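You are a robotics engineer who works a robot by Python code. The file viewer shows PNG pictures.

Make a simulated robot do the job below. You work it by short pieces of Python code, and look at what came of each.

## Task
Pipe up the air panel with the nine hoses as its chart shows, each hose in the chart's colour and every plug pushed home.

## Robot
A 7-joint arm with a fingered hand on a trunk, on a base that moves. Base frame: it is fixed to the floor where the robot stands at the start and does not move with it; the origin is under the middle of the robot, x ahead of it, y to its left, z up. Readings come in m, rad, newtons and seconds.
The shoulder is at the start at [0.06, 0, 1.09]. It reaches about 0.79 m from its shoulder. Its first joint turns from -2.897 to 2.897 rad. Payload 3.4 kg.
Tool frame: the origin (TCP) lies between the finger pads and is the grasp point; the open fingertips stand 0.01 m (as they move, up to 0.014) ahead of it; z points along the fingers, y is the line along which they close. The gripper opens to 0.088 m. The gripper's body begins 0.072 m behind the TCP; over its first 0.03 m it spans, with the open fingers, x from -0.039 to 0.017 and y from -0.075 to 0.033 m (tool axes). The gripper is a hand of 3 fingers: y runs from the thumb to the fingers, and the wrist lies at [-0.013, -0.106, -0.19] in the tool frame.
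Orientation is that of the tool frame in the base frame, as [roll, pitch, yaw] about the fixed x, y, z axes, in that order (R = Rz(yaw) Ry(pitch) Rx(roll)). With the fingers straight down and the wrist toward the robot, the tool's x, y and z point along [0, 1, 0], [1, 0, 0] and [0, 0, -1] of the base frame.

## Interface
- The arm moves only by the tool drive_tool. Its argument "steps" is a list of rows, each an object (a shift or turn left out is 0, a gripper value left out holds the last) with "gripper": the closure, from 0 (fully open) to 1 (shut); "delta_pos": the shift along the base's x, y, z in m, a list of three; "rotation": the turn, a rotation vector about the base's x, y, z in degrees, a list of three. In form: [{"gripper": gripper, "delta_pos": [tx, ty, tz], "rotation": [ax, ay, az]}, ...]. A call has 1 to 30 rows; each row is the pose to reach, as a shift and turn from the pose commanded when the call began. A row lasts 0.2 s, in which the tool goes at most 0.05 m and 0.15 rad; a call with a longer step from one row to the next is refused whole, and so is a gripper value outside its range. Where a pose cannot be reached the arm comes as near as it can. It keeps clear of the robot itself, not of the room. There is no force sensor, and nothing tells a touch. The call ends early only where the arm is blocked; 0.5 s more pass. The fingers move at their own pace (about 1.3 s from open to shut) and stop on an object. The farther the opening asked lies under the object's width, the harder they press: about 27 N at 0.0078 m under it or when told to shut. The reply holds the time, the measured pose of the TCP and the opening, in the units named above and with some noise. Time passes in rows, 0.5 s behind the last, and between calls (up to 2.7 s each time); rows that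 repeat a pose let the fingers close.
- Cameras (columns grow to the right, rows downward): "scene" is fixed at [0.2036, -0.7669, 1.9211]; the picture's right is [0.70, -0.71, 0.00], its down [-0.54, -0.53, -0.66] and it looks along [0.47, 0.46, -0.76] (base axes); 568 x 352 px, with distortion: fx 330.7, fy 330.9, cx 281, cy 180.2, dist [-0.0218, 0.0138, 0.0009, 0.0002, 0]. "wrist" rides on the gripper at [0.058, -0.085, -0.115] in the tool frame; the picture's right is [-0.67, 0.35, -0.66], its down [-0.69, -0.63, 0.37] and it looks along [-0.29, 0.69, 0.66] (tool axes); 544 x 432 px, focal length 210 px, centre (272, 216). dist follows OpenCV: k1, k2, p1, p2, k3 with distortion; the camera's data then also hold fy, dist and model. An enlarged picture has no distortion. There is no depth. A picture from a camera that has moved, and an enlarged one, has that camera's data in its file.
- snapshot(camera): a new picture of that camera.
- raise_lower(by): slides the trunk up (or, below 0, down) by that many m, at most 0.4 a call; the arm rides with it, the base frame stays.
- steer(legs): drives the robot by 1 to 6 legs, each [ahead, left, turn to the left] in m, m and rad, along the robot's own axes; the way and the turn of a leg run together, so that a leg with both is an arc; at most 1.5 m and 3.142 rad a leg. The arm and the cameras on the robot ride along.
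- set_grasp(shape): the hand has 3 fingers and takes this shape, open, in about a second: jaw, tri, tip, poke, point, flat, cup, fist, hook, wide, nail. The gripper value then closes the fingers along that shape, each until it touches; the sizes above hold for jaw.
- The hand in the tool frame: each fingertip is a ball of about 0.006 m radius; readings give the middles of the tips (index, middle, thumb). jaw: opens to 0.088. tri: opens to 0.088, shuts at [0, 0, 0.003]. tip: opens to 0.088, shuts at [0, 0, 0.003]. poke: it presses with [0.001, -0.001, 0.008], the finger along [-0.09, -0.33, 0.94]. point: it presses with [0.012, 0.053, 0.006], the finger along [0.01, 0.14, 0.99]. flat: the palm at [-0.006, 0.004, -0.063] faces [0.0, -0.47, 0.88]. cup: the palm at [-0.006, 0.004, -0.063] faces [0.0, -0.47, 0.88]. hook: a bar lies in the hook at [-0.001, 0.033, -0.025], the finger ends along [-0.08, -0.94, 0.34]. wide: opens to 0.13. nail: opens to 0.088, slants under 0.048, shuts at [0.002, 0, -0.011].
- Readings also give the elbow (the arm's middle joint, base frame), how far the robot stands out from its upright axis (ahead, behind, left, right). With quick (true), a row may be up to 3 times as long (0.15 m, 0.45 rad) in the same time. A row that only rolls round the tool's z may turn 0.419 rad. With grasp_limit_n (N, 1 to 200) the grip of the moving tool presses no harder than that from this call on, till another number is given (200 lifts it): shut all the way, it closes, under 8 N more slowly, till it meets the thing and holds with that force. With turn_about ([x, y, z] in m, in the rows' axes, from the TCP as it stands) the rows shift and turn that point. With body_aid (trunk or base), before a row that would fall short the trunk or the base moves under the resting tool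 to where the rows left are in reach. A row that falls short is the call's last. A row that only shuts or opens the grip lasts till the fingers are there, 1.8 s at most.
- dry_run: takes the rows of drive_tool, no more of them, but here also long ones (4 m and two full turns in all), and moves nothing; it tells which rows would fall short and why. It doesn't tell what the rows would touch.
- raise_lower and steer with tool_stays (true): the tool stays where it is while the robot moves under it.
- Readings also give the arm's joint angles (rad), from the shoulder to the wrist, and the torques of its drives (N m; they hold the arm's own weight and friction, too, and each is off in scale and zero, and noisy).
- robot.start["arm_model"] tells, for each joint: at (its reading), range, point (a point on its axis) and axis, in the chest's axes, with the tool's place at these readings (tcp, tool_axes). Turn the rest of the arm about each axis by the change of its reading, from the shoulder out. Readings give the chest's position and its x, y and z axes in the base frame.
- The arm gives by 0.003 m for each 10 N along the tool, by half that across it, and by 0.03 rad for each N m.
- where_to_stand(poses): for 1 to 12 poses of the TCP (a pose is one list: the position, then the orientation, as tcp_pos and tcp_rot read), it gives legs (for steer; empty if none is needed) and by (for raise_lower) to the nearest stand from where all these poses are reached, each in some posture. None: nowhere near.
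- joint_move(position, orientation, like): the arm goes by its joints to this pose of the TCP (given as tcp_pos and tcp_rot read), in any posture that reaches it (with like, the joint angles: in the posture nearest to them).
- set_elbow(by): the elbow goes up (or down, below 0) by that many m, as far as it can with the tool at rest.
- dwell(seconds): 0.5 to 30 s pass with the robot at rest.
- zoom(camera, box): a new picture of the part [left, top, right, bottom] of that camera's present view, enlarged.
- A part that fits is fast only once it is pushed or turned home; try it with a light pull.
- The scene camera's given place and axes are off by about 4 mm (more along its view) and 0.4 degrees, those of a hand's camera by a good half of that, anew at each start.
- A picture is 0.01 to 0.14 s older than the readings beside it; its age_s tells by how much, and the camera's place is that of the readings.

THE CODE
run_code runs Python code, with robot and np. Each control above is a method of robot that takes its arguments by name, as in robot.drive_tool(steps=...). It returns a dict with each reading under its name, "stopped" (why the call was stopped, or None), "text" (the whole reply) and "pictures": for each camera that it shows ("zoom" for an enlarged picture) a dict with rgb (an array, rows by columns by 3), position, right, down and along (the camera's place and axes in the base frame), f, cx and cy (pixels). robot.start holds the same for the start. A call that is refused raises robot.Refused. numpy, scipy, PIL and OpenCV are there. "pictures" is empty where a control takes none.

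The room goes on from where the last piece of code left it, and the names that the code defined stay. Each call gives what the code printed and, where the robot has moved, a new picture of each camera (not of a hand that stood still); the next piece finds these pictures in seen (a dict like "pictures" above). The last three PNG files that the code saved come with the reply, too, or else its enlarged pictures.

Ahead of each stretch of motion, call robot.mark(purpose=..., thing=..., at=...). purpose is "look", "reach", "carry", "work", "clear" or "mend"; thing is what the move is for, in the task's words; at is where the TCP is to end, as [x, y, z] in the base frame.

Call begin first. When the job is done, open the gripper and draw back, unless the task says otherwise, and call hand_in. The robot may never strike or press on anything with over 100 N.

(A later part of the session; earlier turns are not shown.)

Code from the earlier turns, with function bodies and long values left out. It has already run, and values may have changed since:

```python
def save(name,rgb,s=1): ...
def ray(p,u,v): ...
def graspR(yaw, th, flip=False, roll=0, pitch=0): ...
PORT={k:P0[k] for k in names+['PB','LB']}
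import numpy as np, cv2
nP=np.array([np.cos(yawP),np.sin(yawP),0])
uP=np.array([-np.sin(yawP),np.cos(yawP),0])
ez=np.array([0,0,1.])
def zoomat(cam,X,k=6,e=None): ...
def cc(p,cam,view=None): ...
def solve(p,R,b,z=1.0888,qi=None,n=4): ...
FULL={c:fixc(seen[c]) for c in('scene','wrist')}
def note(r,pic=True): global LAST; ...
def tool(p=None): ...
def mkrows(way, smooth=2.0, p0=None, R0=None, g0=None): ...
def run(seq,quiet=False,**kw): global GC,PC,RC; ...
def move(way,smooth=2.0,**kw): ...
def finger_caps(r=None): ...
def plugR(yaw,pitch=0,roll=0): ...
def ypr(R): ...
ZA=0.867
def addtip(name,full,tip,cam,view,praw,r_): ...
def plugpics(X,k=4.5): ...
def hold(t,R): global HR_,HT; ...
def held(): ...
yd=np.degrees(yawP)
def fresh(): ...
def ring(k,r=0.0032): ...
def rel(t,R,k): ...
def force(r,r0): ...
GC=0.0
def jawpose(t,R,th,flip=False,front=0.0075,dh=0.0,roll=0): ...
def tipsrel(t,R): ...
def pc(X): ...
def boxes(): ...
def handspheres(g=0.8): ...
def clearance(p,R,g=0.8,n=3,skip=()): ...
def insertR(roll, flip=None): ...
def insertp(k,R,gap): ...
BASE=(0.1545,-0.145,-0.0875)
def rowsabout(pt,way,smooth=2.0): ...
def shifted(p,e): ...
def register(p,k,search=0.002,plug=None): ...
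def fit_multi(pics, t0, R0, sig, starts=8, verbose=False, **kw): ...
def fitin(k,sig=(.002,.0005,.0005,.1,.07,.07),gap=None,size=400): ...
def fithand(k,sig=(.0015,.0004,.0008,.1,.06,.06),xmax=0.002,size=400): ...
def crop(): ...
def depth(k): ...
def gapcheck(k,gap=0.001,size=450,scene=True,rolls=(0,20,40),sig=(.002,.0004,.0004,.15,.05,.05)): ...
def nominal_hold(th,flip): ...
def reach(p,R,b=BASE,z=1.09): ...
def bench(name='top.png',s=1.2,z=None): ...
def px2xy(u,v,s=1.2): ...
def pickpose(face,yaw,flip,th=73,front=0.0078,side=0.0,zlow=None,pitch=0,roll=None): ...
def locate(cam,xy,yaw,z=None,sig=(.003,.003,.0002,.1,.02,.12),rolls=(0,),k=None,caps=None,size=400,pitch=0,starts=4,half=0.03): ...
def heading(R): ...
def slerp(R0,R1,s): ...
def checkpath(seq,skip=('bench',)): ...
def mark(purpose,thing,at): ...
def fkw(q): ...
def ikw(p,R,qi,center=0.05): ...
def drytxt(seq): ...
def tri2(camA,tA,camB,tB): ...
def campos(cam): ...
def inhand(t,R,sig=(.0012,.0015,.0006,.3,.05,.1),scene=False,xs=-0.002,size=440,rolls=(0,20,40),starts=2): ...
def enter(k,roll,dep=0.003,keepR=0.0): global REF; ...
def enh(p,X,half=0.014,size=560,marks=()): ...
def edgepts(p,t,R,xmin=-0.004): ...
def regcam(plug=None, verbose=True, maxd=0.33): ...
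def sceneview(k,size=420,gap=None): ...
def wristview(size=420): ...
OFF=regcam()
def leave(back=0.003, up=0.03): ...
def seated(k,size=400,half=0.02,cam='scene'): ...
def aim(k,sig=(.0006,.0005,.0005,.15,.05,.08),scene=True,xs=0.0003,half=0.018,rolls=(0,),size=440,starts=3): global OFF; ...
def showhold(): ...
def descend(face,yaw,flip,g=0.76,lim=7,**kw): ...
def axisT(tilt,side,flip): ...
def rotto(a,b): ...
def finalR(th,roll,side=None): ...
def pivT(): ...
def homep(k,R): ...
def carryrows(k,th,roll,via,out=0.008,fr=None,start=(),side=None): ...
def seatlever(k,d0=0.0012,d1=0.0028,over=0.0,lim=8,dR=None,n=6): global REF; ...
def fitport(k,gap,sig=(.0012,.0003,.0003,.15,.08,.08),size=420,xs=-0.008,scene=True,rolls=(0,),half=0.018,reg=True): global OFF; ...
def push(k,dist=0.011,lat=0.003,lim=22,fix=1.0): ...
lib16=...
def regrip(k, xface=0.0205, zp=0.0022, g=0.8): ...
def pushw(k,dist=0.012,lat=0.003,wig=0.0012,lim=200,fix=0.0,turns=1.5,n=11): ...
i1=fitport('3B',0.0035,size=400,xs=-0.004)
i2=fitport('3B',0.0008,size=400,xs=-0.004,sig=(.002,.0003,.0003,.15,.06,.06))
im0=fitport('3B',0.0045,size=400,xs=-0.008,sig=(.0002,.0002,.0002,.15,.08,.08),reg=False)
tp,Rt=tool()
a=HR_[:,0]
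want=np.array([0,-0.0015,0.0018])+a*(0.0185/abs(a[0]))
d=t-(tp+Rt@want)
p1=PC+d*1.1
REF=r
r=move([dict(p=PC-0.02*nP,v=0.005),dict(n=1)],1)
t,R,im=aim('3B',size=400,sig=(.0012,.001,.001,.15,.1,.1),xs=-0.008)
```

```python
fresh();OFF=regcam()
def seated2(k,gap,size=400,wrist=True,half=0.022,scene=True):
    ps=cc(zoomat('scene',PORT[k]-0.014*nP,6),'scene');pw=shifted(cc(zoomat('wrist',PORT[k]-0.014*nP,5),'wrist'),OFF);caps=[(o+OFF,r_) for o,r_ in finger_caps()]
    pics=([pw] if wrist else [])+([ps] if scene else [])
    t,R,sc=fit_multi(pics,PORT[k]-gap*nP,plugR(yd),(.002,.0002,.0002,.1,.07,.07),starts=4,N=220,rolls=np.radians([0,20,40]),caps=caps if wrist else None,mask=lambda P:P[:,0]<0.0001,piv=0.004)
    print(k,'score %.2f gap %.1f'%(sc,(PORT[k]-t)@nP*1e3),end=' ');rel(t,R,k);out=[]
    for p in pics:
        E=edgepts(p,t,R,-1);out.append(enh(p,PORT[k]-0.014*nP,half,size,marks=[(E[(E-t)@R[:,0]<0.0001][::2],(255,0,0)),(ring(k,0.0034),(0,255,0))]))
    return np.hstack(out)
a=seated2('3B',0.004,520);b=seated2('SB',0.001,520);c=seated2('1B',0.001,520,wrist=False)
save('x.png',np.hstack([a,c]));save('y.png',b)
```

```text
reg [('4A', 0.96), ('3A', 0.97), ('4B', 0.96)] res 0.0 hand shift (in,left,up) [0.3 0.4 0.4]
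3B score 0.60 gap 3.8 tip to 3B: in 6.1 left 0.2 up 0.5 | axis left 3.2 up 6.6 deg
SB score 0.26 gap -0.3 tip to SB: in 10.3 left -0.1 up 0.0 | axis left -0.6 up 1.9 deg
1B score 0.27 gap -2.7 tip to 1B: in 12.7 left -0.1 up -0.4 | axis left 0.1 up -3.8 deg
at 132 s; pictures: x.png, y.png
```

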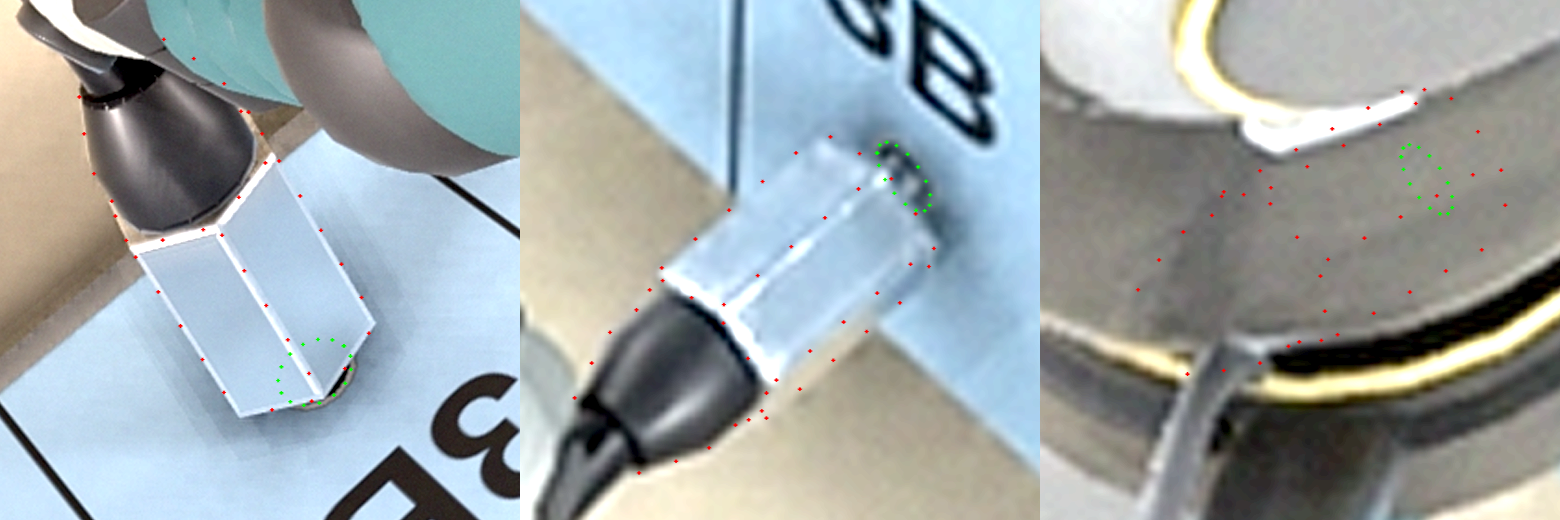

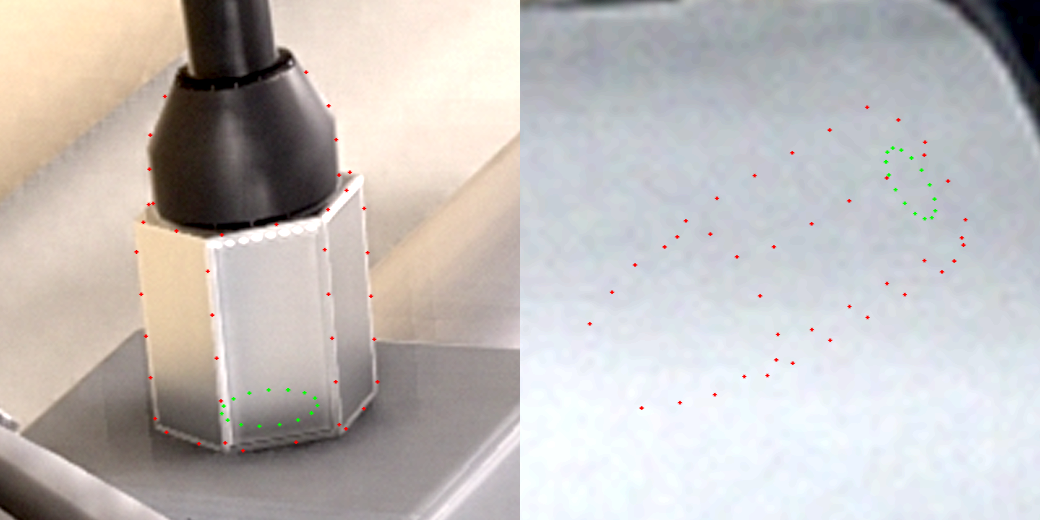

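```python
a0=nP*np.cos(np.radians(7.3))+uP*np.sin(np.radians(3.2))+ez*np.sin(np.radians(6.6));a0/=np.linalg.norm(a0)
R=rotto(nP,a0)@plugR(yd,0,-12);t=PORT['3B']+0.0061*nP+0.0002*uP+0.0005*ez-0.01*a0-OFF
tp,Rt=tool();a=Rt.T@a0;want=np.array([0,-0.0012,0.0015])+a*(0.0175/abs(a[0]));d=t-(tp+Rt@want);print('shift',(np.array([d@nP,d@uP,d[2]])*1e3).round(1),'tilt',np.degrees(np.arctan2(abs(a[0]),a[2])))
p1=PC+d
r=run([(PC,RC,0.77)]+mkrows([dict(p=PC+0.5*d-0.002*RC[:,2],v=0.005),dict(p=p1,v=0.004)],1,g0=0.77)+[(p1,RC,0.77)])
hold(t,R);showhold()
im0=fitport('3B',0.0038,size=400,xs=-0.008,sig=(.0002,.0002,.0002,.15,.1,.1));save('x.png',im0)
```

```text
shift [27.2 -1.2 -3.3] tilt 76.49211352712749
t 135.4 stopped None tcp [0.7839, -0.2406, 0.9284] open 0.0195 tips [[0.0044, 0.0164, 0.0031], [-0.0089, 0.016, 0.003], [0.0002, -0.0167, 0.0027]] 
 q [-0.01, 0.958, -0.195, 0.96, 0.407, 1.07, -2.136] tau [0.67, -13.66, -0.52, -4.84, 0.19, -0.14, -0.05] elbow [0.4446, -0.1761, 1.2122] trunk [-0.563, 0.027]
 off (mm, mrad) [1.6 0.7 0.4] [-0.6  0.2 -1.2]
in hand: face [-16.8  -3.7   4.8] pinch [-3.3 -1.8  1.5] tilt 76.4 side -8.0
reg [('4A', 0.96), ('4B', 0.97)] res 0.1 hand shift (in,left,up) [-0.7  0.8  0.5]
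score 0.36 gap 3.9 roll -8 tip to 3B: in 6.1 left 0.1 up 0.2 | axis left 2.4 up 4.5 deg
in hand: face [-17.5  -4.2   5.2] pinch [-4.2 -2.3  1.4] tilt 74.1 side -7.6
tips on plug [[-24.2, 13.3, -12.0], [-11.5, 16.3, -9.4], [-15.9, -14.1, 5.2]]
at 135 s; pictures: scene, wrist, x.png
```

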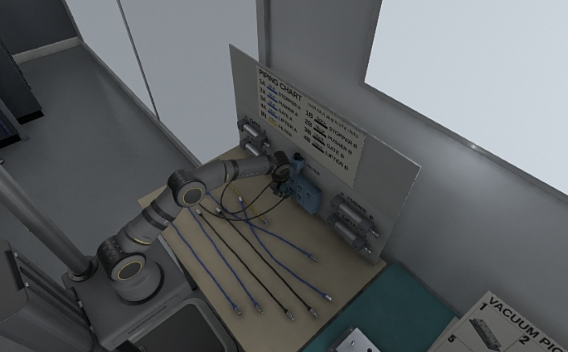

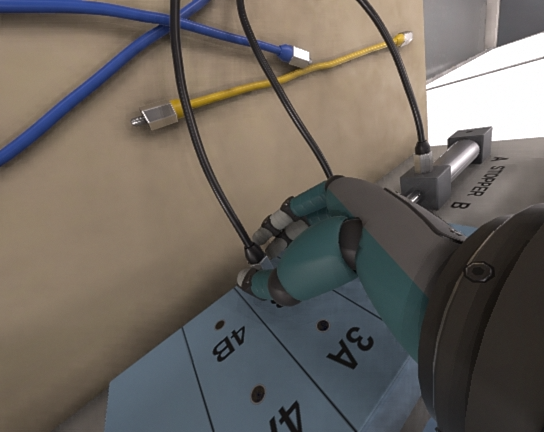

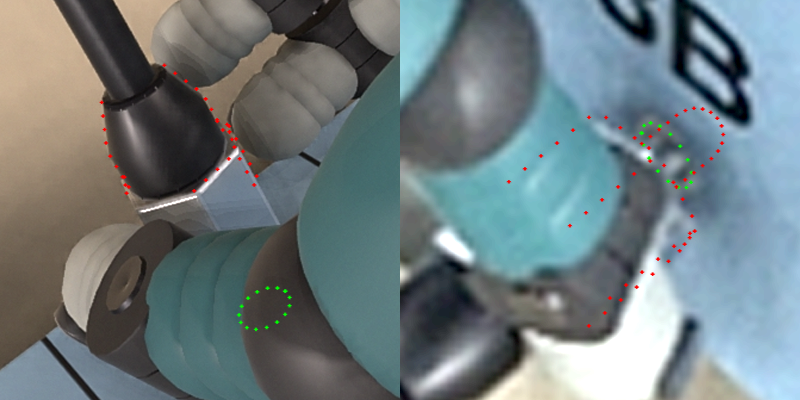

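```python
fresh()
save('a.png',FULL['scene']['rgb'],2)
save('b.png',FULL['wrist']['rgb'],1.6)
im=seated2('3B',0.004,size=500)
save('c.png',im)
print(PC,tool()[0],GC,OFF)
```

```text
3B score 0.37 gap 4.0 tip to 3B: in 5.9 left 0.1 up 0.3 | axis left 2.6 up 4.4 deg
[ 0.7834 -0.2411  0.9272] [ 0.785  -0.2404  0.9276] 0.77 [-0.0006  0.0009  0.0005]
at 135 s; pictures: a.png, b.png, c.png
```

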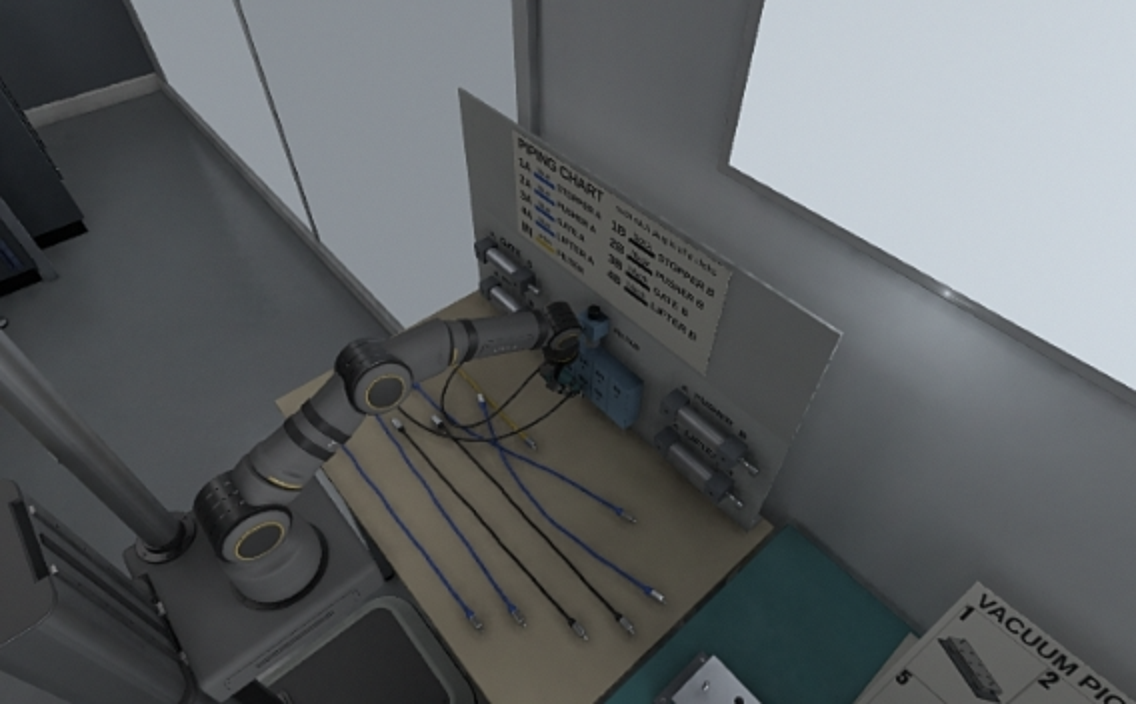

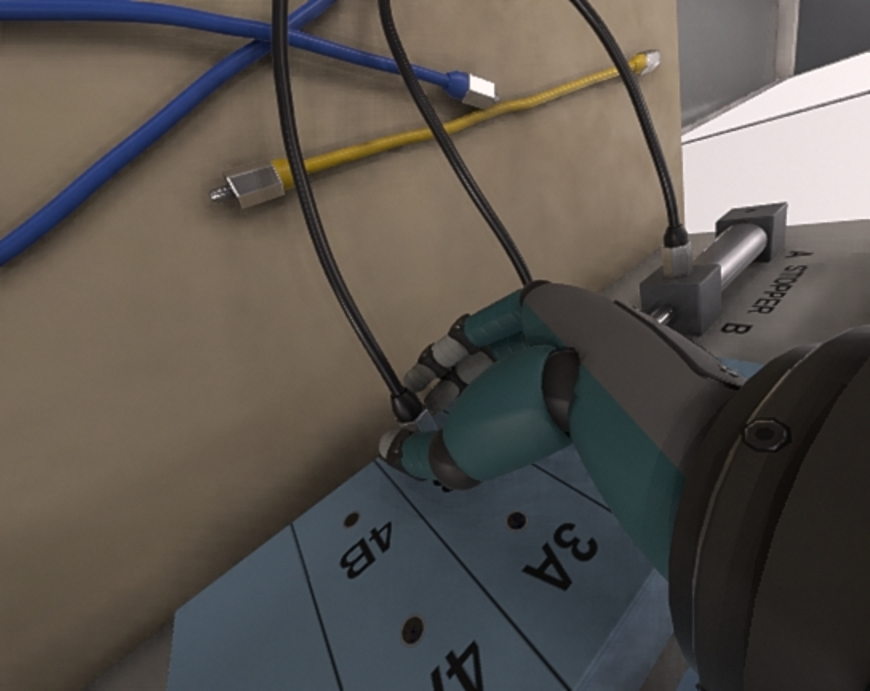

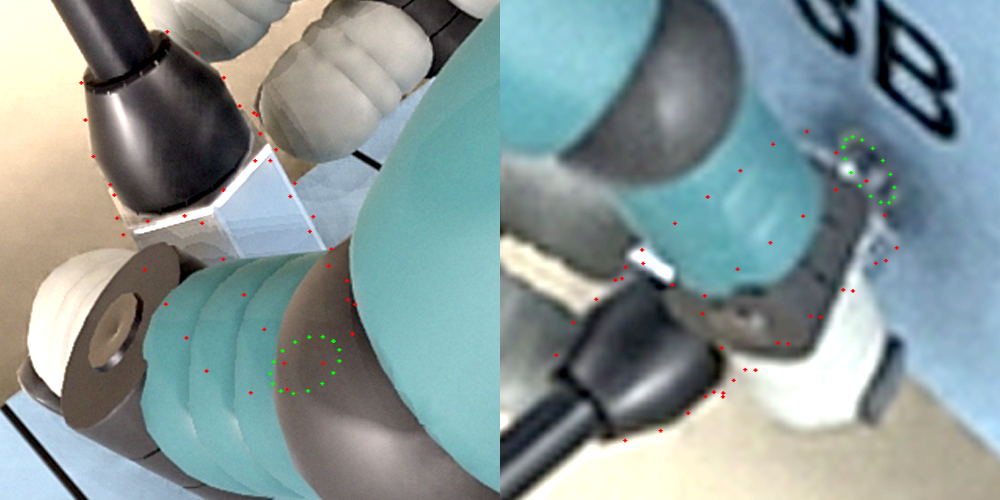

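```python
REF=LAST
mark('mend','black hose plug in 3B',PC-0.017*nP)
r=run([(PC,RC,1.0)],grasp_limit_n=20)
print(force(r,REF))
p1=PC+0.0012*ez+0.0006*uP
seq=mkrows([dict(p=p1-0.002*nP,v=0.002),dict(p=p1-0.018*nP,v=0.004)],1)
r=run(seq);print(force(r,REF))
t,R,im=aim('3B',sig=(.0012,.0007,.0007,.15,.08,.08));save('a.png',im)
```

```text
t 136.9 stopped None tcp [0.7846, -0.2435, 0.9262] open 0.0061 tips [[0.0066, 0.0019, 0.0002], [-0.009, 0.009, 0.0028], [0.0013, -0.0047, 0.0009]] 
 q [-0.007, 0.962, -0.195, 0.96, 0.407, 1.068, -2.142] tau [-2.14, -16.6, 1.28, -6.12, 0.95, -0.18, -0.06] elbow [0.446, -0.1767, 1.2118] trunk [-0.563, 0.027]
 off (mm, mrad) [ 1.  -0.9 -1.1] [ 0.   3.3 -0.4]
[0.2 4.3 4.5]
t 139.3 stopped None tcp [0.7676, -0.2388, 0.928] open 0.0 tips [[0.0062, 0.0026, 0.0037], [-0.0088, 0.0054, 0.0041], [-0.0012, -0.0041, 0.004]] 
 q [-0.019, 0.867, -0.19, 1.117, 0.405, 1.007, -2.164] tau [-0.7, -14.6, 0.2, -5.43, 0.55, 0.09, -0.05] elbow [0.4314, -0.1736, 1.2343] trunk [-0.563, 0.027]
 off (mm, mrad) [ 2.   1.2 -0. ] [ 0.5 -0.3 -3.1]
[-0.7  2.1  2. ]
reg [('4A', 0.97), ('3A', 0.98), ('4B', 0.97)] res 0.5 hand shift (in,left,up) [ 0.5 -0.4 -0.3]
score 0.27 roll -7
in hand: face [-17.5  -5.8   5.4] pinch [-4.6 -2.5  1.1] tilt 71.4 side -13.8
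tip to 3B: in -10.2 left -2.6 up 1.0 | axis left -4.4 up 5.1 deg
at 142 s; pictures: scene, wrist, a.png
```

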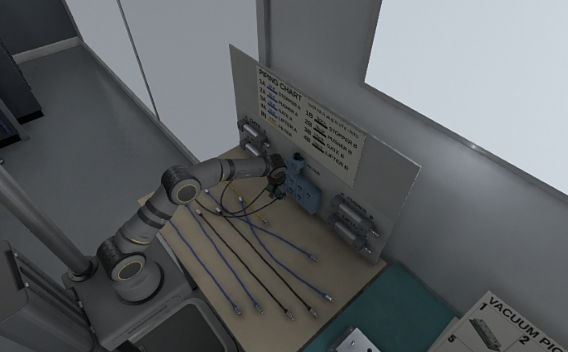

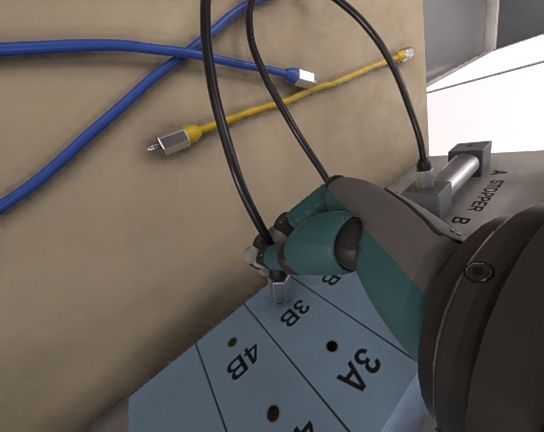

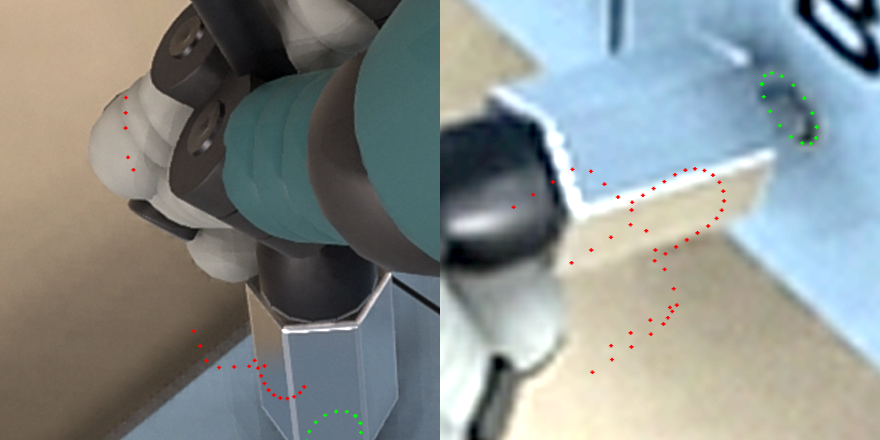

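```python
def seated3(k,gap,size=400,wrist=True,half=0.022,scene=True,sig=(.002,.0002,.0002,.1,.07,.07),rolls=(0,15,30,45)):
    ps=cc(zoomat('scene',PORT[k]-0.014*nP,6),'scene');pw=shifted(cc(zoomat('wrist',PORT[k]-0.014*nP,5),'wrist'),OFF);caps=[(o+OFF,r_) for o,r_ in finger_caps()]
    pics=([pw] if wrist else [])+([ps] if scene else [])
    t,R,sc=fit_multi(pics,PORT[k]-gap*nP,plugR(yd),sig,starts=4,N=220,rolls=np.radians(rolls),caps=caps if wrist else None,mask=lambda P:P[:,0]<0.0001,piv=0.004)
    print(k,'score %.2f gap %.1f roll %.0f'%(sc,(PORT[k]-t)@nP*1e3,ypr(R)[2]),end=' ');rel(t,R,k);out=[]
    for p in pics:
        E=edgepts(p,t,R,-1);out.append(enh(p,PORT[k]-0.014*nP,half,size,marks=[(E[(E-t)@R[:,0]<0.0001],(255,0,0)),(ring(k,0.0034),(0,255,0))]))
    return t,R,np.hstack(out)
t,R,im=seated3('3B',0.004,size=600);save('a.png',im)
hold(t-OFF,R);showhold();tipsrel(t-OFF,R)
tp,Rt=tool();print('tool y in plug frame angle',np.degrees(np.arctan2((R.T@Rt[:,1])[2],(R.T@Rt[:,1])[1])))
```

```text
3B score 0.43 gap 4.7 roll 32 tip to 3B: in 4.9 left -1.2 up -0.7 | axis left -12.9 up -9.0 deg
in hand: face [-32.8  -5.7   9. ] pinch [-21.8  -2.3   1.1] tilt 54.3 side -13.8
tips on plug [[-35.7, -10.4, -15.2], [-24.4, -1.0, -11.3], [-28.1, -12.4, -9.0]]
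tool y in plug frame angle -66.22944403591951
at 142 s; pictures: a.png
```

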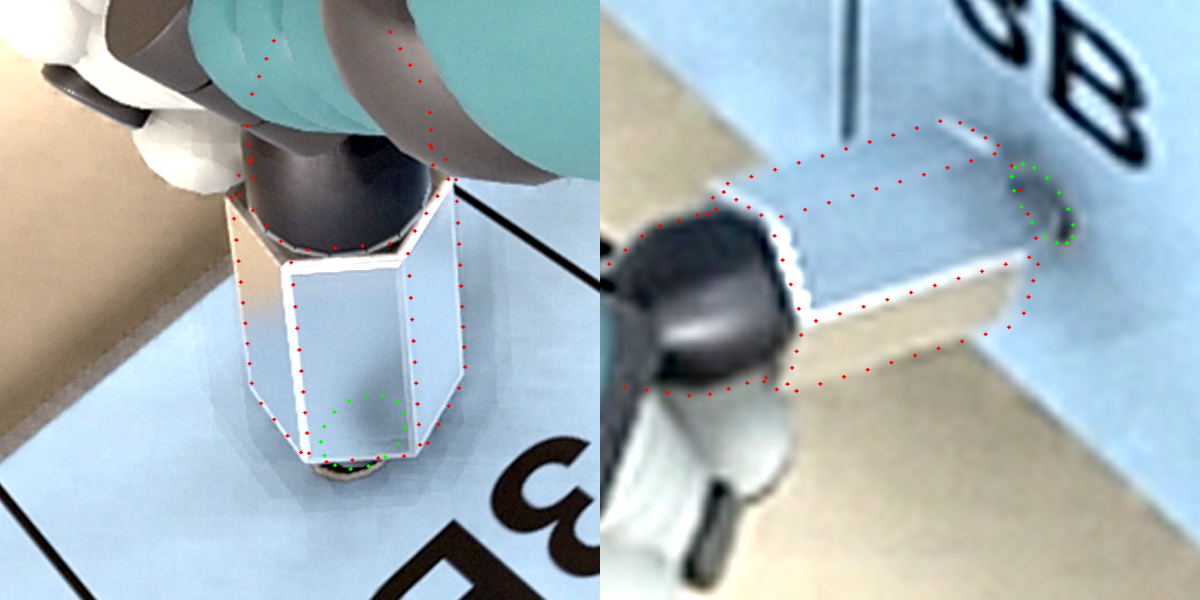

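```python
mark('mend','black hose plug in 3B',PC+0.004*nP)
p1=PC+0.004*nP
seq=[(PC+0.002*nP,RC,1.0),(p1,RC,0.93),(p1,RC,0.86),(p1,RC,0.80),(p1,RC,0.75)]
r=run(seq);print(force(r,REF))
OFF=regcam()
t,R,im=seated3('3B',0.004,size=600);save('a.png',im)
hold(t-OFF,R);showhold();tipsrel(t-OFF,R)
```

```text
t 143.7 stopped None tcp [0.7714, -0.2374, 0.9296] open 0.0234 tips [[0.0049, 0.0174, 0.0029], [-0.0085, 0.0183, 0.0029], [-0.0004, -0.017, 0.0023]] 
 q [-0.017, 0.883, -0.19, 1.086, 0.403, 1.021, -2.157] tau [0.09, -13.74, -0.53, -4.67, 0.17, -0.04, 0.01] elbow [0.4363, -0.1728, 1.228] trunk [-0.563, 0.027]
 off (mm, mrad) [0.9 1.1 0.8] [-0.3 -1.4 -1.4]
[-0.6  0.4  0.2]
reg [('4A', 0.96), ('4B', 0.96)] res 0.0 hand shift (in,left,up) [-0.   0.5  0.3]
3B score 0.34 gap 1.5 roll 1 tip to 3B: in 8.4 left -0.8 up -0.4 | axis left -7.4 up -3.5 deg
in hand: face [-32.6  -5.9  11.6] pinch [-20.5  -3.    5.2] tilt 62.1 side -12.0
tips on plug [[-41.2, 7.7, -16.2], [-29.8, 13.8, -12.6], [-29.8, -18.7, 3.4]]
at 144 s; pictures: scene, wrist, a.png
```

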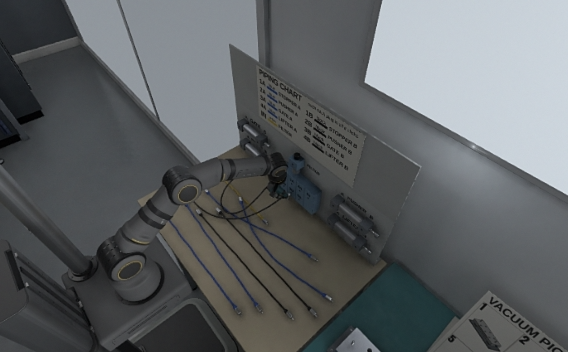

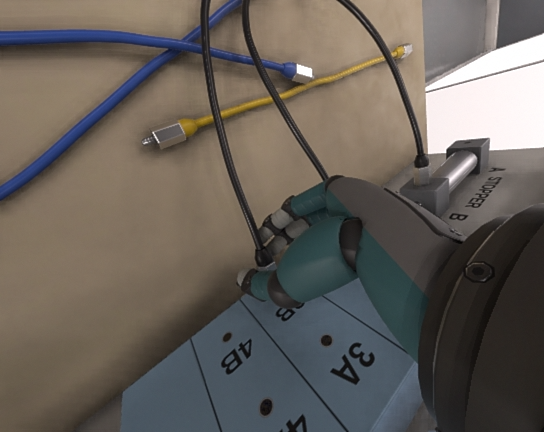

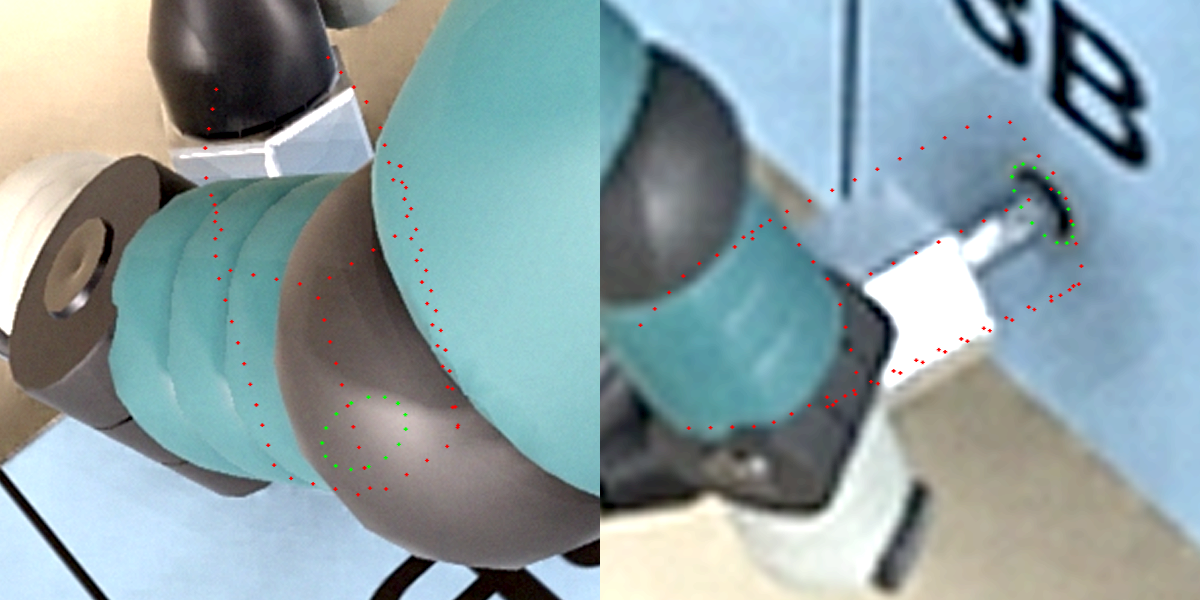

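```python
fresh()
def seated3(k,gap,size=400,wrist=True,half=0.022,scene=True,sig=(.002,.0002,.0002,.1,.07,.07),rolls=(0,15,30,45),starts=4,R0=None):
    ctr=PORT[k]-(0.010+gap)*nP
    ps=cc(zoomat('scene',ctr,6),'scene');pw=shifted(cc(zoomat('wrist',ctr,4.5),'wrist'),OFF);caps=[(o+OFF,r_) for o,r_ in finger_caps()]
    pics=([pw] if wrist else [])+([ps] if scene else []);R0=plugR(yd) if R0 is None else R0
    t,R,sc=fit_multi(pics,PORT[k]-gap*R0[:,0],R0,sig,starts=starts,N=220,rolls=np.radians(rolls),caps=caps if wrist else None,mask=lambda P:P[:,0]<max(gap-0.003,0.0001),piv=min(gap+0.001,0.0075))
    print(k,'score %.2f gap %.1f roll %.0f'%(sc,(PORT[k]-t)@nP*1e3,ypr(R)[2]),end=' ');rel(t,R,k);out=[]
    for p in pics:
        E=edgepts(p,t,R,-1);out.append(enh(p,ctr,half,size,marks=[(E,(255,0,0)),(ring(k,0.0034),(0,255,0))]))
    return t,R,np.hstack(out)
t,R,im=seated3('3B',0.009,size=600,half=0.026,sig=(.002,.0006,.0006,.1,.1,.1),starts=6);save('a.png',im)
hold(t-OFF,R);showhold();tipsrel(t-OFF,R)
```

```text
3B score 0.35 gap 8.8 roll 0 tip to 3B: in 1.1 left 0.2 up 0.5 | axis left -7.1 up 3.8 deg
in hand: face [-25.9  -3.9   9. ] pinch [-13.4  -0.2   4.1] tilt 68.7 side -15.6
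tips on plug [[-35.5, 7.9, -10.9], [-23.7, 13.9, -8.8], [-21.8, -18.6, 7.1]]
at 144 s; pictures: a.png
```

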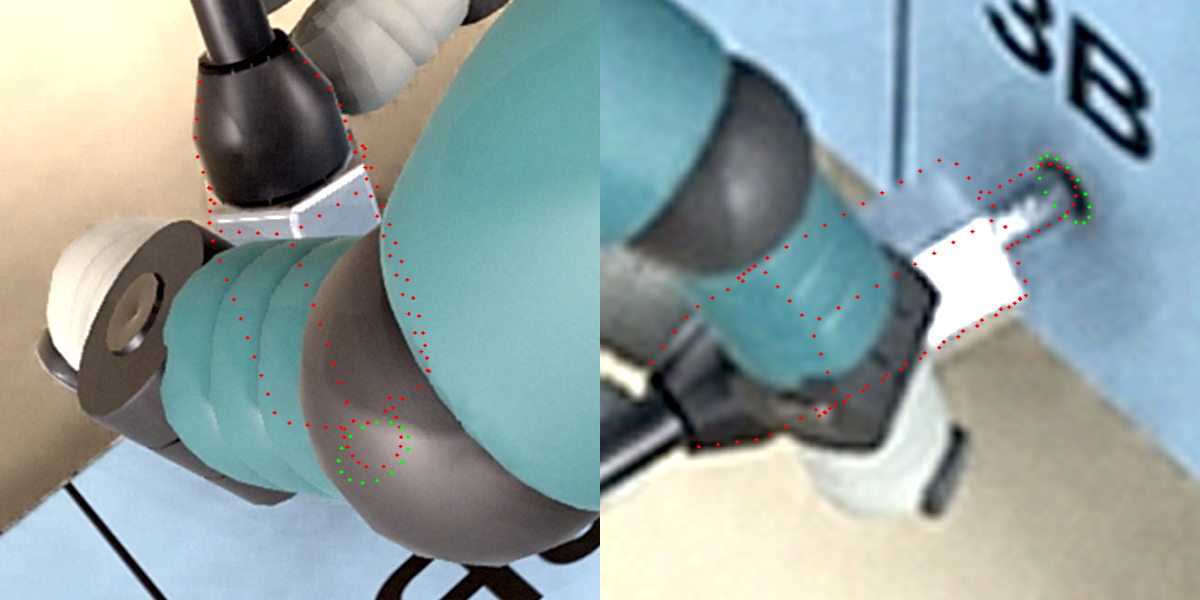

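```python
tp,Rt=tool();want=np.array([0,-0.0015,0.0023]);tgt=PORT['3B']-nP*0.0215-0.0007*ez-OFF
d=tgt-(tp+Rt@want);print((np.array([d@nP,d@uP,d[2]])*1e3).round(1))
p1=PC+d;mark('mend','black hose plug in 3B',p1)
seq=mkrows([dict(p=p1,v=0.003)],1)
r=run(seq);print(force(r,REF))
OFF=regcam()
t,R,im=seated3('3B',0.007,size=600,half=0.026,sig=(.003,.0005,.0005,.1,.1,.1),starts=6);save('a.png',im)
hold(t-OFF,R);showhold();tipsrel(t-OFF,R)
```

```text
[14.1  1.1  1.6]
t 145.5 stopped None tcp [0.7845, -0.2396, 0.9309] open 0.0235 tips [[0.0049, 0.0174, 0.0029], [-0.0085, 0.0183, 0.0029], [-0.0004, -0.017, 0.0023]] 
 q [-0.01, 0.955, -0.19, 0.956, 0.398, 1.075, -2.131] tau [0.73, -13.5, -0.36, -4.88, 0.17, -0.14, -0.05] elbow [0.4439, -0.1739, 1.2121] trunk [-0.563, 0.027]
 off (mm, mrad) [0.8 1.1 0.1] [-1.9 -0.1  0.4]
[ 0.1  0.  -0.2]
reg [('4A', 0.97), ('4B', 0.97)] res 0.0 hand shift (in,left,up) [-0.  -0.   0.9]
3B score 0.22 gap 5.7 roll 50 tip to 3B: in 3.2 left -0.2 up -0.2 | axis left -24.6 up -10.6 deg
in hand: face [-16.7  -1.    3.9] pinch [-7.5  4.4 -5.2] tilt 45.5 side -22.5
tips on plug [[-21.9, -0.6, -18.0], [-13.5, 8.8, -13.5], [-5.6, -21.8, 4.3]]
at 146 s; pictures: scene, wrist, a.png
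```

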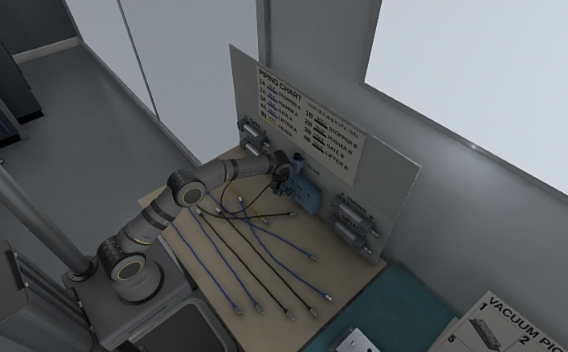

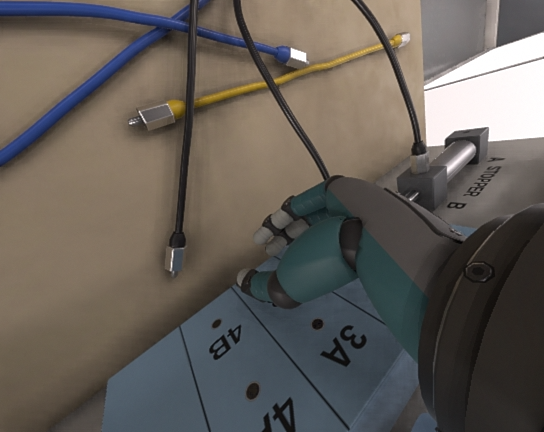

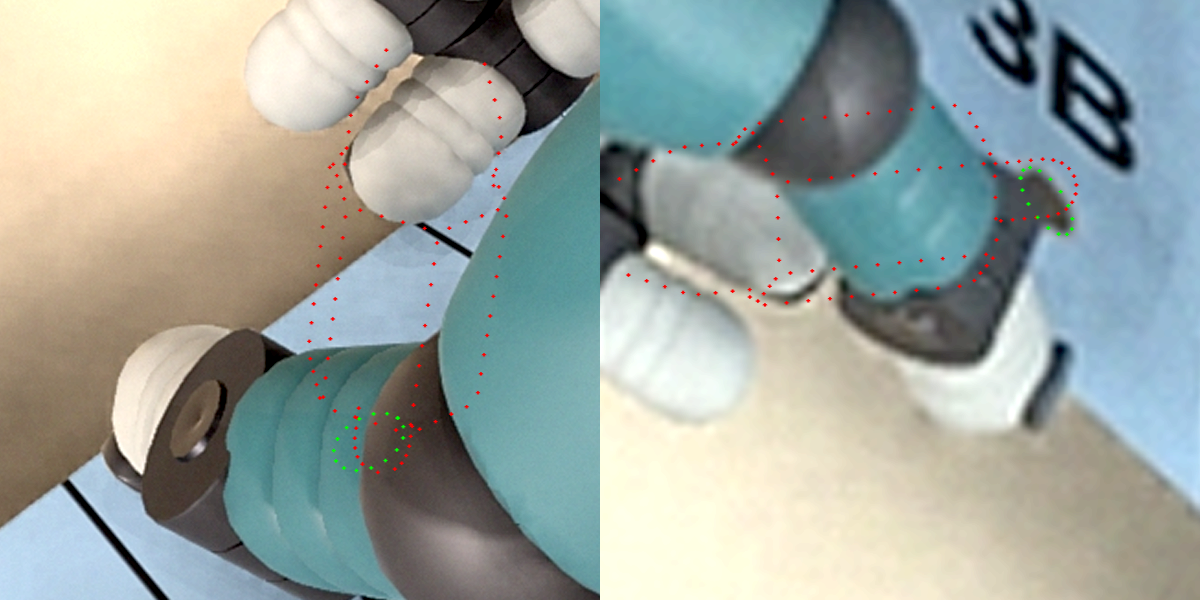

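```python
fresh();bench()
pw=cc(FULL['wrist'],'wrist')
def onz(p,u,v,z=None):
    o,d=ray(p,u,v);z=ZA if z is None else z;return o+d*(z-o[2])/d[2]
a=onz(pw,175,260);b=onz(pw,178,236);print(a,b,np.degrees(np.arctan2(*(a-b)[1::-1])))
yaw=np.degrees(np.arctan2(*(a-b)[1::-1]))
t,R,im=locate('wrist',a,yaw,rolls=(0,30),caps=finger_caps());t2,R2_,im2=locate('scene',a,yaw,rolls=(0,30))
save('a.png',np.hstack([im,im2]))
```

```text
[ 0.7745 -0.2859  0.8676] [ 0.7584 -0.2723  0.8676] -40.3672370577678
wrist face [ 0.7796 -0.2899  0.8675] ypr [-39.2   2.1  -0.7] score 0.61
scene face [ 0.7801 -0.2897  0.8676] ypr [-41.6  -0.3  -0.4] score 0.64
at 146 s; pictures: top.png, a.png
```

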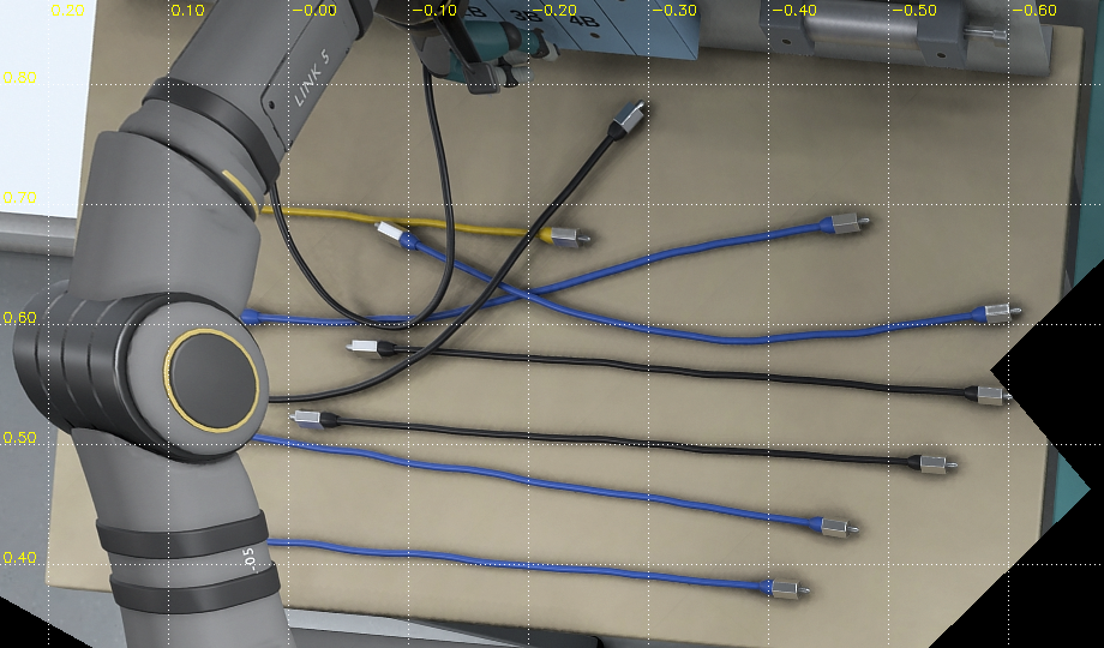

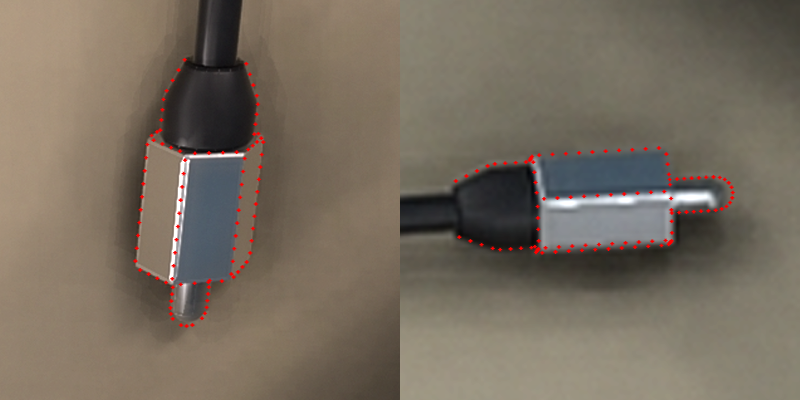

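```python
face=(t+t2)/2;face[2]=ZA;yaw=-40.4
zc=LAST['chest position'][2]
for flip in (True,False):
    for th in (89,85):
        for yo in (0,-8):
            p,R=pickpose(face,yaw+yo,flip,th=th,front=0.008,side=0.0005 if flip else -0.0005,zlow=-0.003,roll=-3 if flip else 3)
            q,e=solve(p,R,BASE,zc)
            print('flip',flip,th,yo,clearance(p,R,0.76,3,skip=('bench',)),'reach %.3f'%reach(p,R,BASE,zc),q.round(2),round(e,4))
for flip in (True,False):
    for roll in (-30,-20,-10,0,10,20):
        R=graspR(yd+(0),69,flip,roll);a=axisT(69,-7.5,flip);R=rotto(R@a,nP)@R
        p=PORT['3B']-nP*0.016-R@np.array([0,-0.002,0.002]);q,e=solve(p,R,BASE,zc)
        print('ins flip',flip,roll,clearance(p,R,0.85,2),'reach %.3f'%reach(p,R,BASE,zc),q.round(2),round(e,4))
```

```text
flip True 89 0 [('palm-valve', -8.6), ('finger-valve', -2.6), ('flange-valve', 19.8)] reach 0.539 [ 0.49  1.13  0.37  0.95  0.29  0.92 -1.47] 0.0
flip True 89 -8 [('palm-valve', -10.3), ('finger-valve', -7.0), ('flange-valve', 24.8)] reach 0.527 [ 0.48  1.07  0.34  1.06  0.33  0.8  -1.37] 0.0
flip True 85 0 [('palm-valve', -4.1), ('finger-valve', -0.0), ('finger-plate', 31.8)] reach 0.526 [ 0.52  1.07  0.41  1.07  0.26  0.81 -1.51] 0.0
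flip True 85 -8 [('palm-valve', -6.4), ('finger-valve', -4.7), ('finger-plate', 26.4)] reach 0.515 [ 0.5   1.02  0.37  1.16  0.3   0.69 -1.4 ] 0.0
flip False 89 0 [('wrist-filter', -25.8), ('link6-valve', -25.6), ('flange-valve', -23.1)] reach 0.606 [-0.05  1.51 -0.43  0.2  -0.05  1.73  2.15] 0.0332
flip False 89 -8 [('wrist-plate', -31.8), ('wrist-filter', -30.9), ('flange-valve', -29.0)] reach 0.619 [-0.05  1.5  -0.44  0.22 -0.01  1.77  2.26] 0.0463
flip False 85 0 [('stalk-valve', -20.9), ('link6-valve', -20.0), ('wrist-filter', -17.8)] reach 0.595 [-0.1   1.44 -0.43  0.34 -0.09  1.64  2.2 ] 0.0229
flip False 85 -8 [('link6-valve', -27.2), ('flange-valve', -23.4), ('wrist-plate', -22.1)] reach 0.609 [-0.09  1.52 -0.66  0.22  0.18  1.74  2.29] 0.036
ins flip True -30 [('finger-valve', 5.1), ('flange-filter', 6.7)] reach 0.543 [ 0.3   1.01  0.46  0.91 -0.22  1.07 -1.87] 0.0
ins flip True -20 [('finger-valve', 5.1), ('flange-filter', 6.9)] reach 0.547 [ 0.4   1.07  0.58  0.87 -0.14  1.11 -1.95] 0.0
ins flip True -10 [('finger-valve', 5.1), ('flange-filter', 8.1)] reach 0.553 [ 0.48  1.14  0.66  0.81 -0.04  1.17 -2.03] 0.0
ins flip True 0 [('finger-valve', 5.1), ('palm-valve', 8.2)] reach 0.560 [ 0.52  1.23  0.71  0.71  0.07  1.25 -2.1 ] 0.0
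ins flip True 10 [('finger-valve', 5.1), ('palm-valve', 7.8)] reach 0.568 [ 0.52  1.33  0.72  0.56  0.2   1.37 -2.15] 0.0
ins flip True 20 [('finger-valve', 5.1), ('flange-valve', 6.1)] reach 0.577 [ 0.45  1.51  0.67  0.24  0.39  1.56 -2.16] 0.002
ins flip False -30 [('finger-valve', 9.3), ('thumb-valve', 9.5)] reach 0.539 [-0.7   1.39 -0.96  0.95 -0.31  1.17  2.23] 0.0
ins flip False -20 [('cam-Grod', -1.6), ('finger-valve', 9.3)] reach 0.531 [-0.69  1.29 -0.95  1.03 -0.19  1.09  2.16] 0.0
ins flip False -10 [('finger-valve', 9.3), ('thumb-valve', 9.5)] reach 0.525 [-0.65  1.19 -0.91  1.08 -0.09  1.02  2.08] 0.0
ins flip False 0 [('finger-valve', 9.3), ('thumb-valve', 9.5)] reach 0.520 [-0.58  1.1  -0.83  1.12 -0.    0.97  1.99] 0.0
ins flip False 10 [('finger-valve', 9.3), ('thumb-valve', 9.5)] reach 0.517 [-0.48  1.01 -0.73  1.15  0.08  0.94  1.9 ] 0.0
ins flip False 20 [('cam-filter', -5.5), ('stalk-filter', 6.3)] reach 0.517 [-0.35  0.94 -0.6   1.15  0.15  0.93  1.81] 0.0
at 146 s; pictures: none, as the robot has not moved
```

```python
f0=np.array([0.553,0.108,ZA]);y0=84
pg,Rg=pickpose(f0,y0,False,th=89,roll=3,front=0.008,side=-0.0005,zlow=-0.003)
way=[dict(p=PC-0.03*nP+0.015*ez,v=0.02),dict(p=np.array([0.69,-0.17,1.0]),R=slerp(RC,Rg,0.25),v=0.04),dict(p=np.array([0.58,0.05,0.99]),R=slerp(RC,Rg,0.9),v=0.042),dict(p=pg+0.05*ez,R=Rg,g=0.74,v=0.03)]
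seq=mkrows(way);print(checkpath(seq))
q=np.array(LAST['joint angles'])
for p,R,g in seq[::3]+[seq[-1]]:
    q,e=ikw(p,R,q);print(p.round(3),q.round(2),round(e,4))
```

```text
20 rows; least clearance (0, ('finger-valve', 16.2)) every row is in reach
True
[ 0.779 -0.239  0.932] [ 0.23  0.93  0.27  1.01 -0.03  1.02 -1.96] 0.0
[ 0.732 -0.214  0.963] [ 0.44  0.7   0.56  1.38 -0.18  0.9  -1.67] 0.0
[ 0.684 -0.157  0.998] [ 0.48  0.42  0.63  1.7  -0.08  0.74 -1.24] 0.0
[ 0.649 -0.087  0.996] [ 0.29  0.23  0.55  1.93 -0.06  0.54 -0.7 ] 0.0
[ 0.614 -0.017  0.993] [-0.04  0.12  0.42  2.07 -0.34  0.44  0.15] 0.0
[0.58  0.049 0.983] [-0.38  0.13  0.33  2.11 -0.75  0.53  1.1 ] 0.0
[0.555 0.091 0.924] [-0.77  0.29  0.1   2.13 -1.04  0.54  1.73] 0.0
[0.553 0.095 0.919] [-0.94  0.31 -0.08  2.12 -0.99  0.5   1.73] 0.0
at 146 s; pictures: scene, wrist
```

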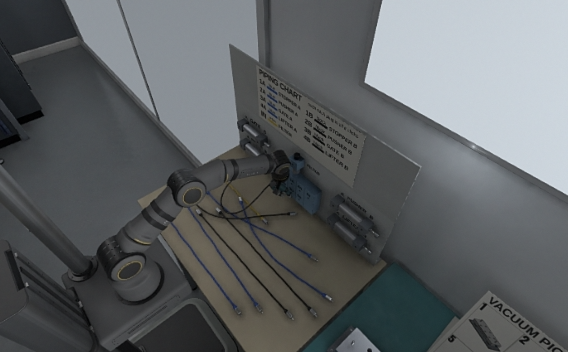

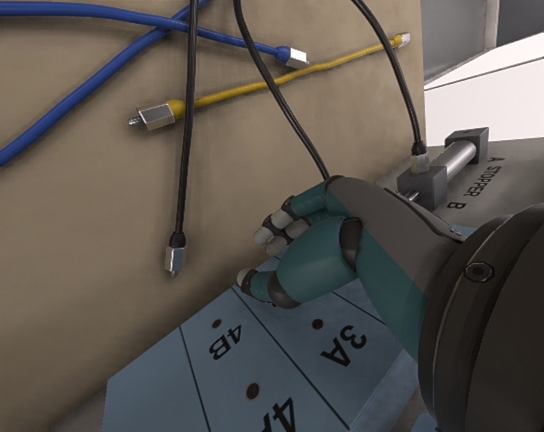

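```python
mark('reach','black hose, plug for GATE B',pg)
r=run(seq)
save('a.png',FULL['wrist']['rgb'],1.5)
```

```text
t 150.4 stopped None tcp [0.5539, 0.0952, 0.921] open 0.0235 tips [[0.0049, 0.0174, 0.0029], [-0.0085, 0.0183, 0.0029], [-0.0004, -0.017, 0.0023]] 
 q [-1.478, 0.379, -0.67, 2.122, -0.6, 0.384, 1.433] tau [0.21, -7.79, -1.33, -3.76, -0.09, -0.12, -0.04] elbow [0.2566, -0.0334, 1.3219] trunk [-0.563, 0.027]
 off (mm, mrad) [1.  0.9 2.2] [ 0.  -0.6  6.6]
at 150 s; pictures: scene, wrist, a.png
```

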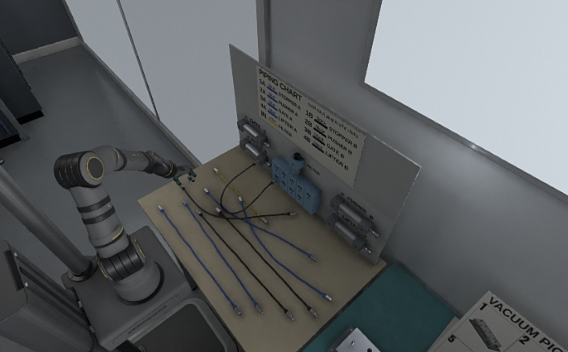

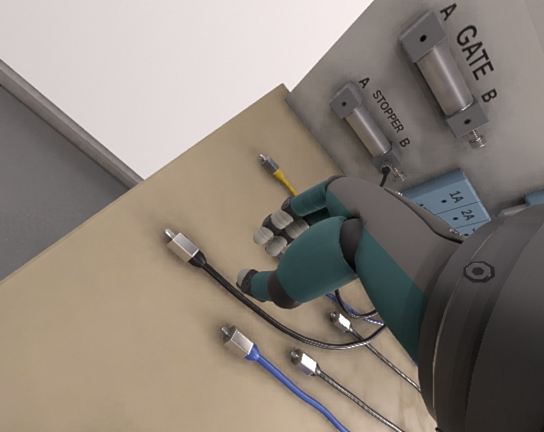

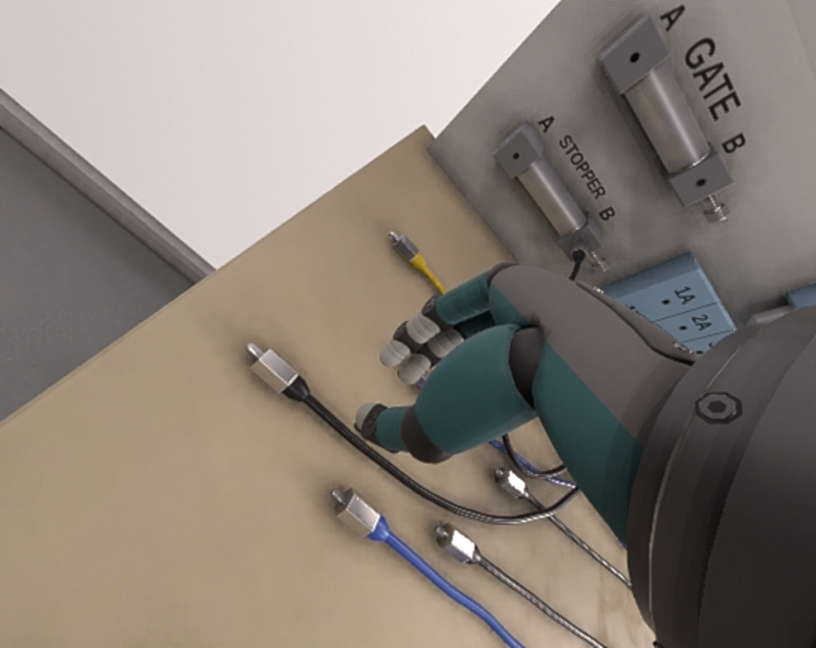

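```python
pw=cc(FULL['wrist'],'wrist')
a=onz(pw,182,247);b=onz(pw,200,260);yaw=np.degrees(np.arctan2(*(a-b)[1::-1]));print(a,yaw)
t,R,im=locate('wrist',a,yaw,rolls=(0,15,30,45),caps=finger_caps());t2,R2_,im2=locate('scene',t-0.01*R[:,0],heading(R),rolls=(0,15,30,45))
im3=seated('1B');im4=seated('SB')
save('a.png',np.hstack([im,im2,im3,im4]))
for k in ('GB',):
  for roll in (25,30,35,40,45):
        Rr=graspR(yd,69,False,roll);a_=axisT(69,-7.5,False);Rr=rotto(Rr@a_,nP)@Rr
        p=PORT[k]-nP*0.013-Rr@np.array([0,-0.002,0.002]);q,e=solve(p,Rr,BASE,zc)
        print('ins',roll,clearance(p,Rr,0.85,3),'reach %.3f'%reach(p,Rr,BASE,zc),q.round(2),round(e,4))
```

```text
[0.551  0.1363 0.8676] 87.22983335174528
wrist face [0.5534 0.146  0.8676] ypr [81.8  0.2  1.5] score 0.63
scene face [0.5519 0.1455 0.8676] ypr [82.7  0.1 15.8] score 0.46
1B score 0.53 gap 1.5 tip to 1B: in 8.4 left 0.6 up 0.2 | axis left 3.8 up 1.4 deg
SB score 0.51 gap 0.7 tip to SB: in 9.3 left 0.3 up -0.1 | axis left 1.6 up -0.9 deg
ins 25 [('thumb-GB', 6.5), ('cam-plate', 9.0), ('finger-GB', 9.0)] reach 0.576 [-0.42  1.16 -0.55  0.24  0.19  1.64  2.13] 0.0014
ins 30 [('thumb-GB', 6.5), ('finger-GB', 8.9), ('cam-plate', 9.0)] reach 0.571 [-0.46  1.05 -0.55  0.47  0.26  1.51  2.09] 0.0
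ins 35 [('thumb-GB', 6.5), ('finger-GB', 8.7), ('cam-plate', 9.0)] reach 0.566 [-0.46  0.98 -0.54  0.6   0.31  1.44  2.06] 0.0
ins 40 [('thumb-GB', 6.5), ('finger-GB', 8.5), ('cam-plate', 9.0)] reach 0.561 [-0.4   0.91 -0.38  0.69  0.25  1.37  2.07] 0.0
ins 45 [('thumb-GB', 6.6), ('finger-GB', 8.1), ('cam-plate', 9.0)] reach 0.556 [-0.36  0.87 -0.34  0.76  0.31  1.32  2.04] 0.0
at 150 s; pictures: a.png
```

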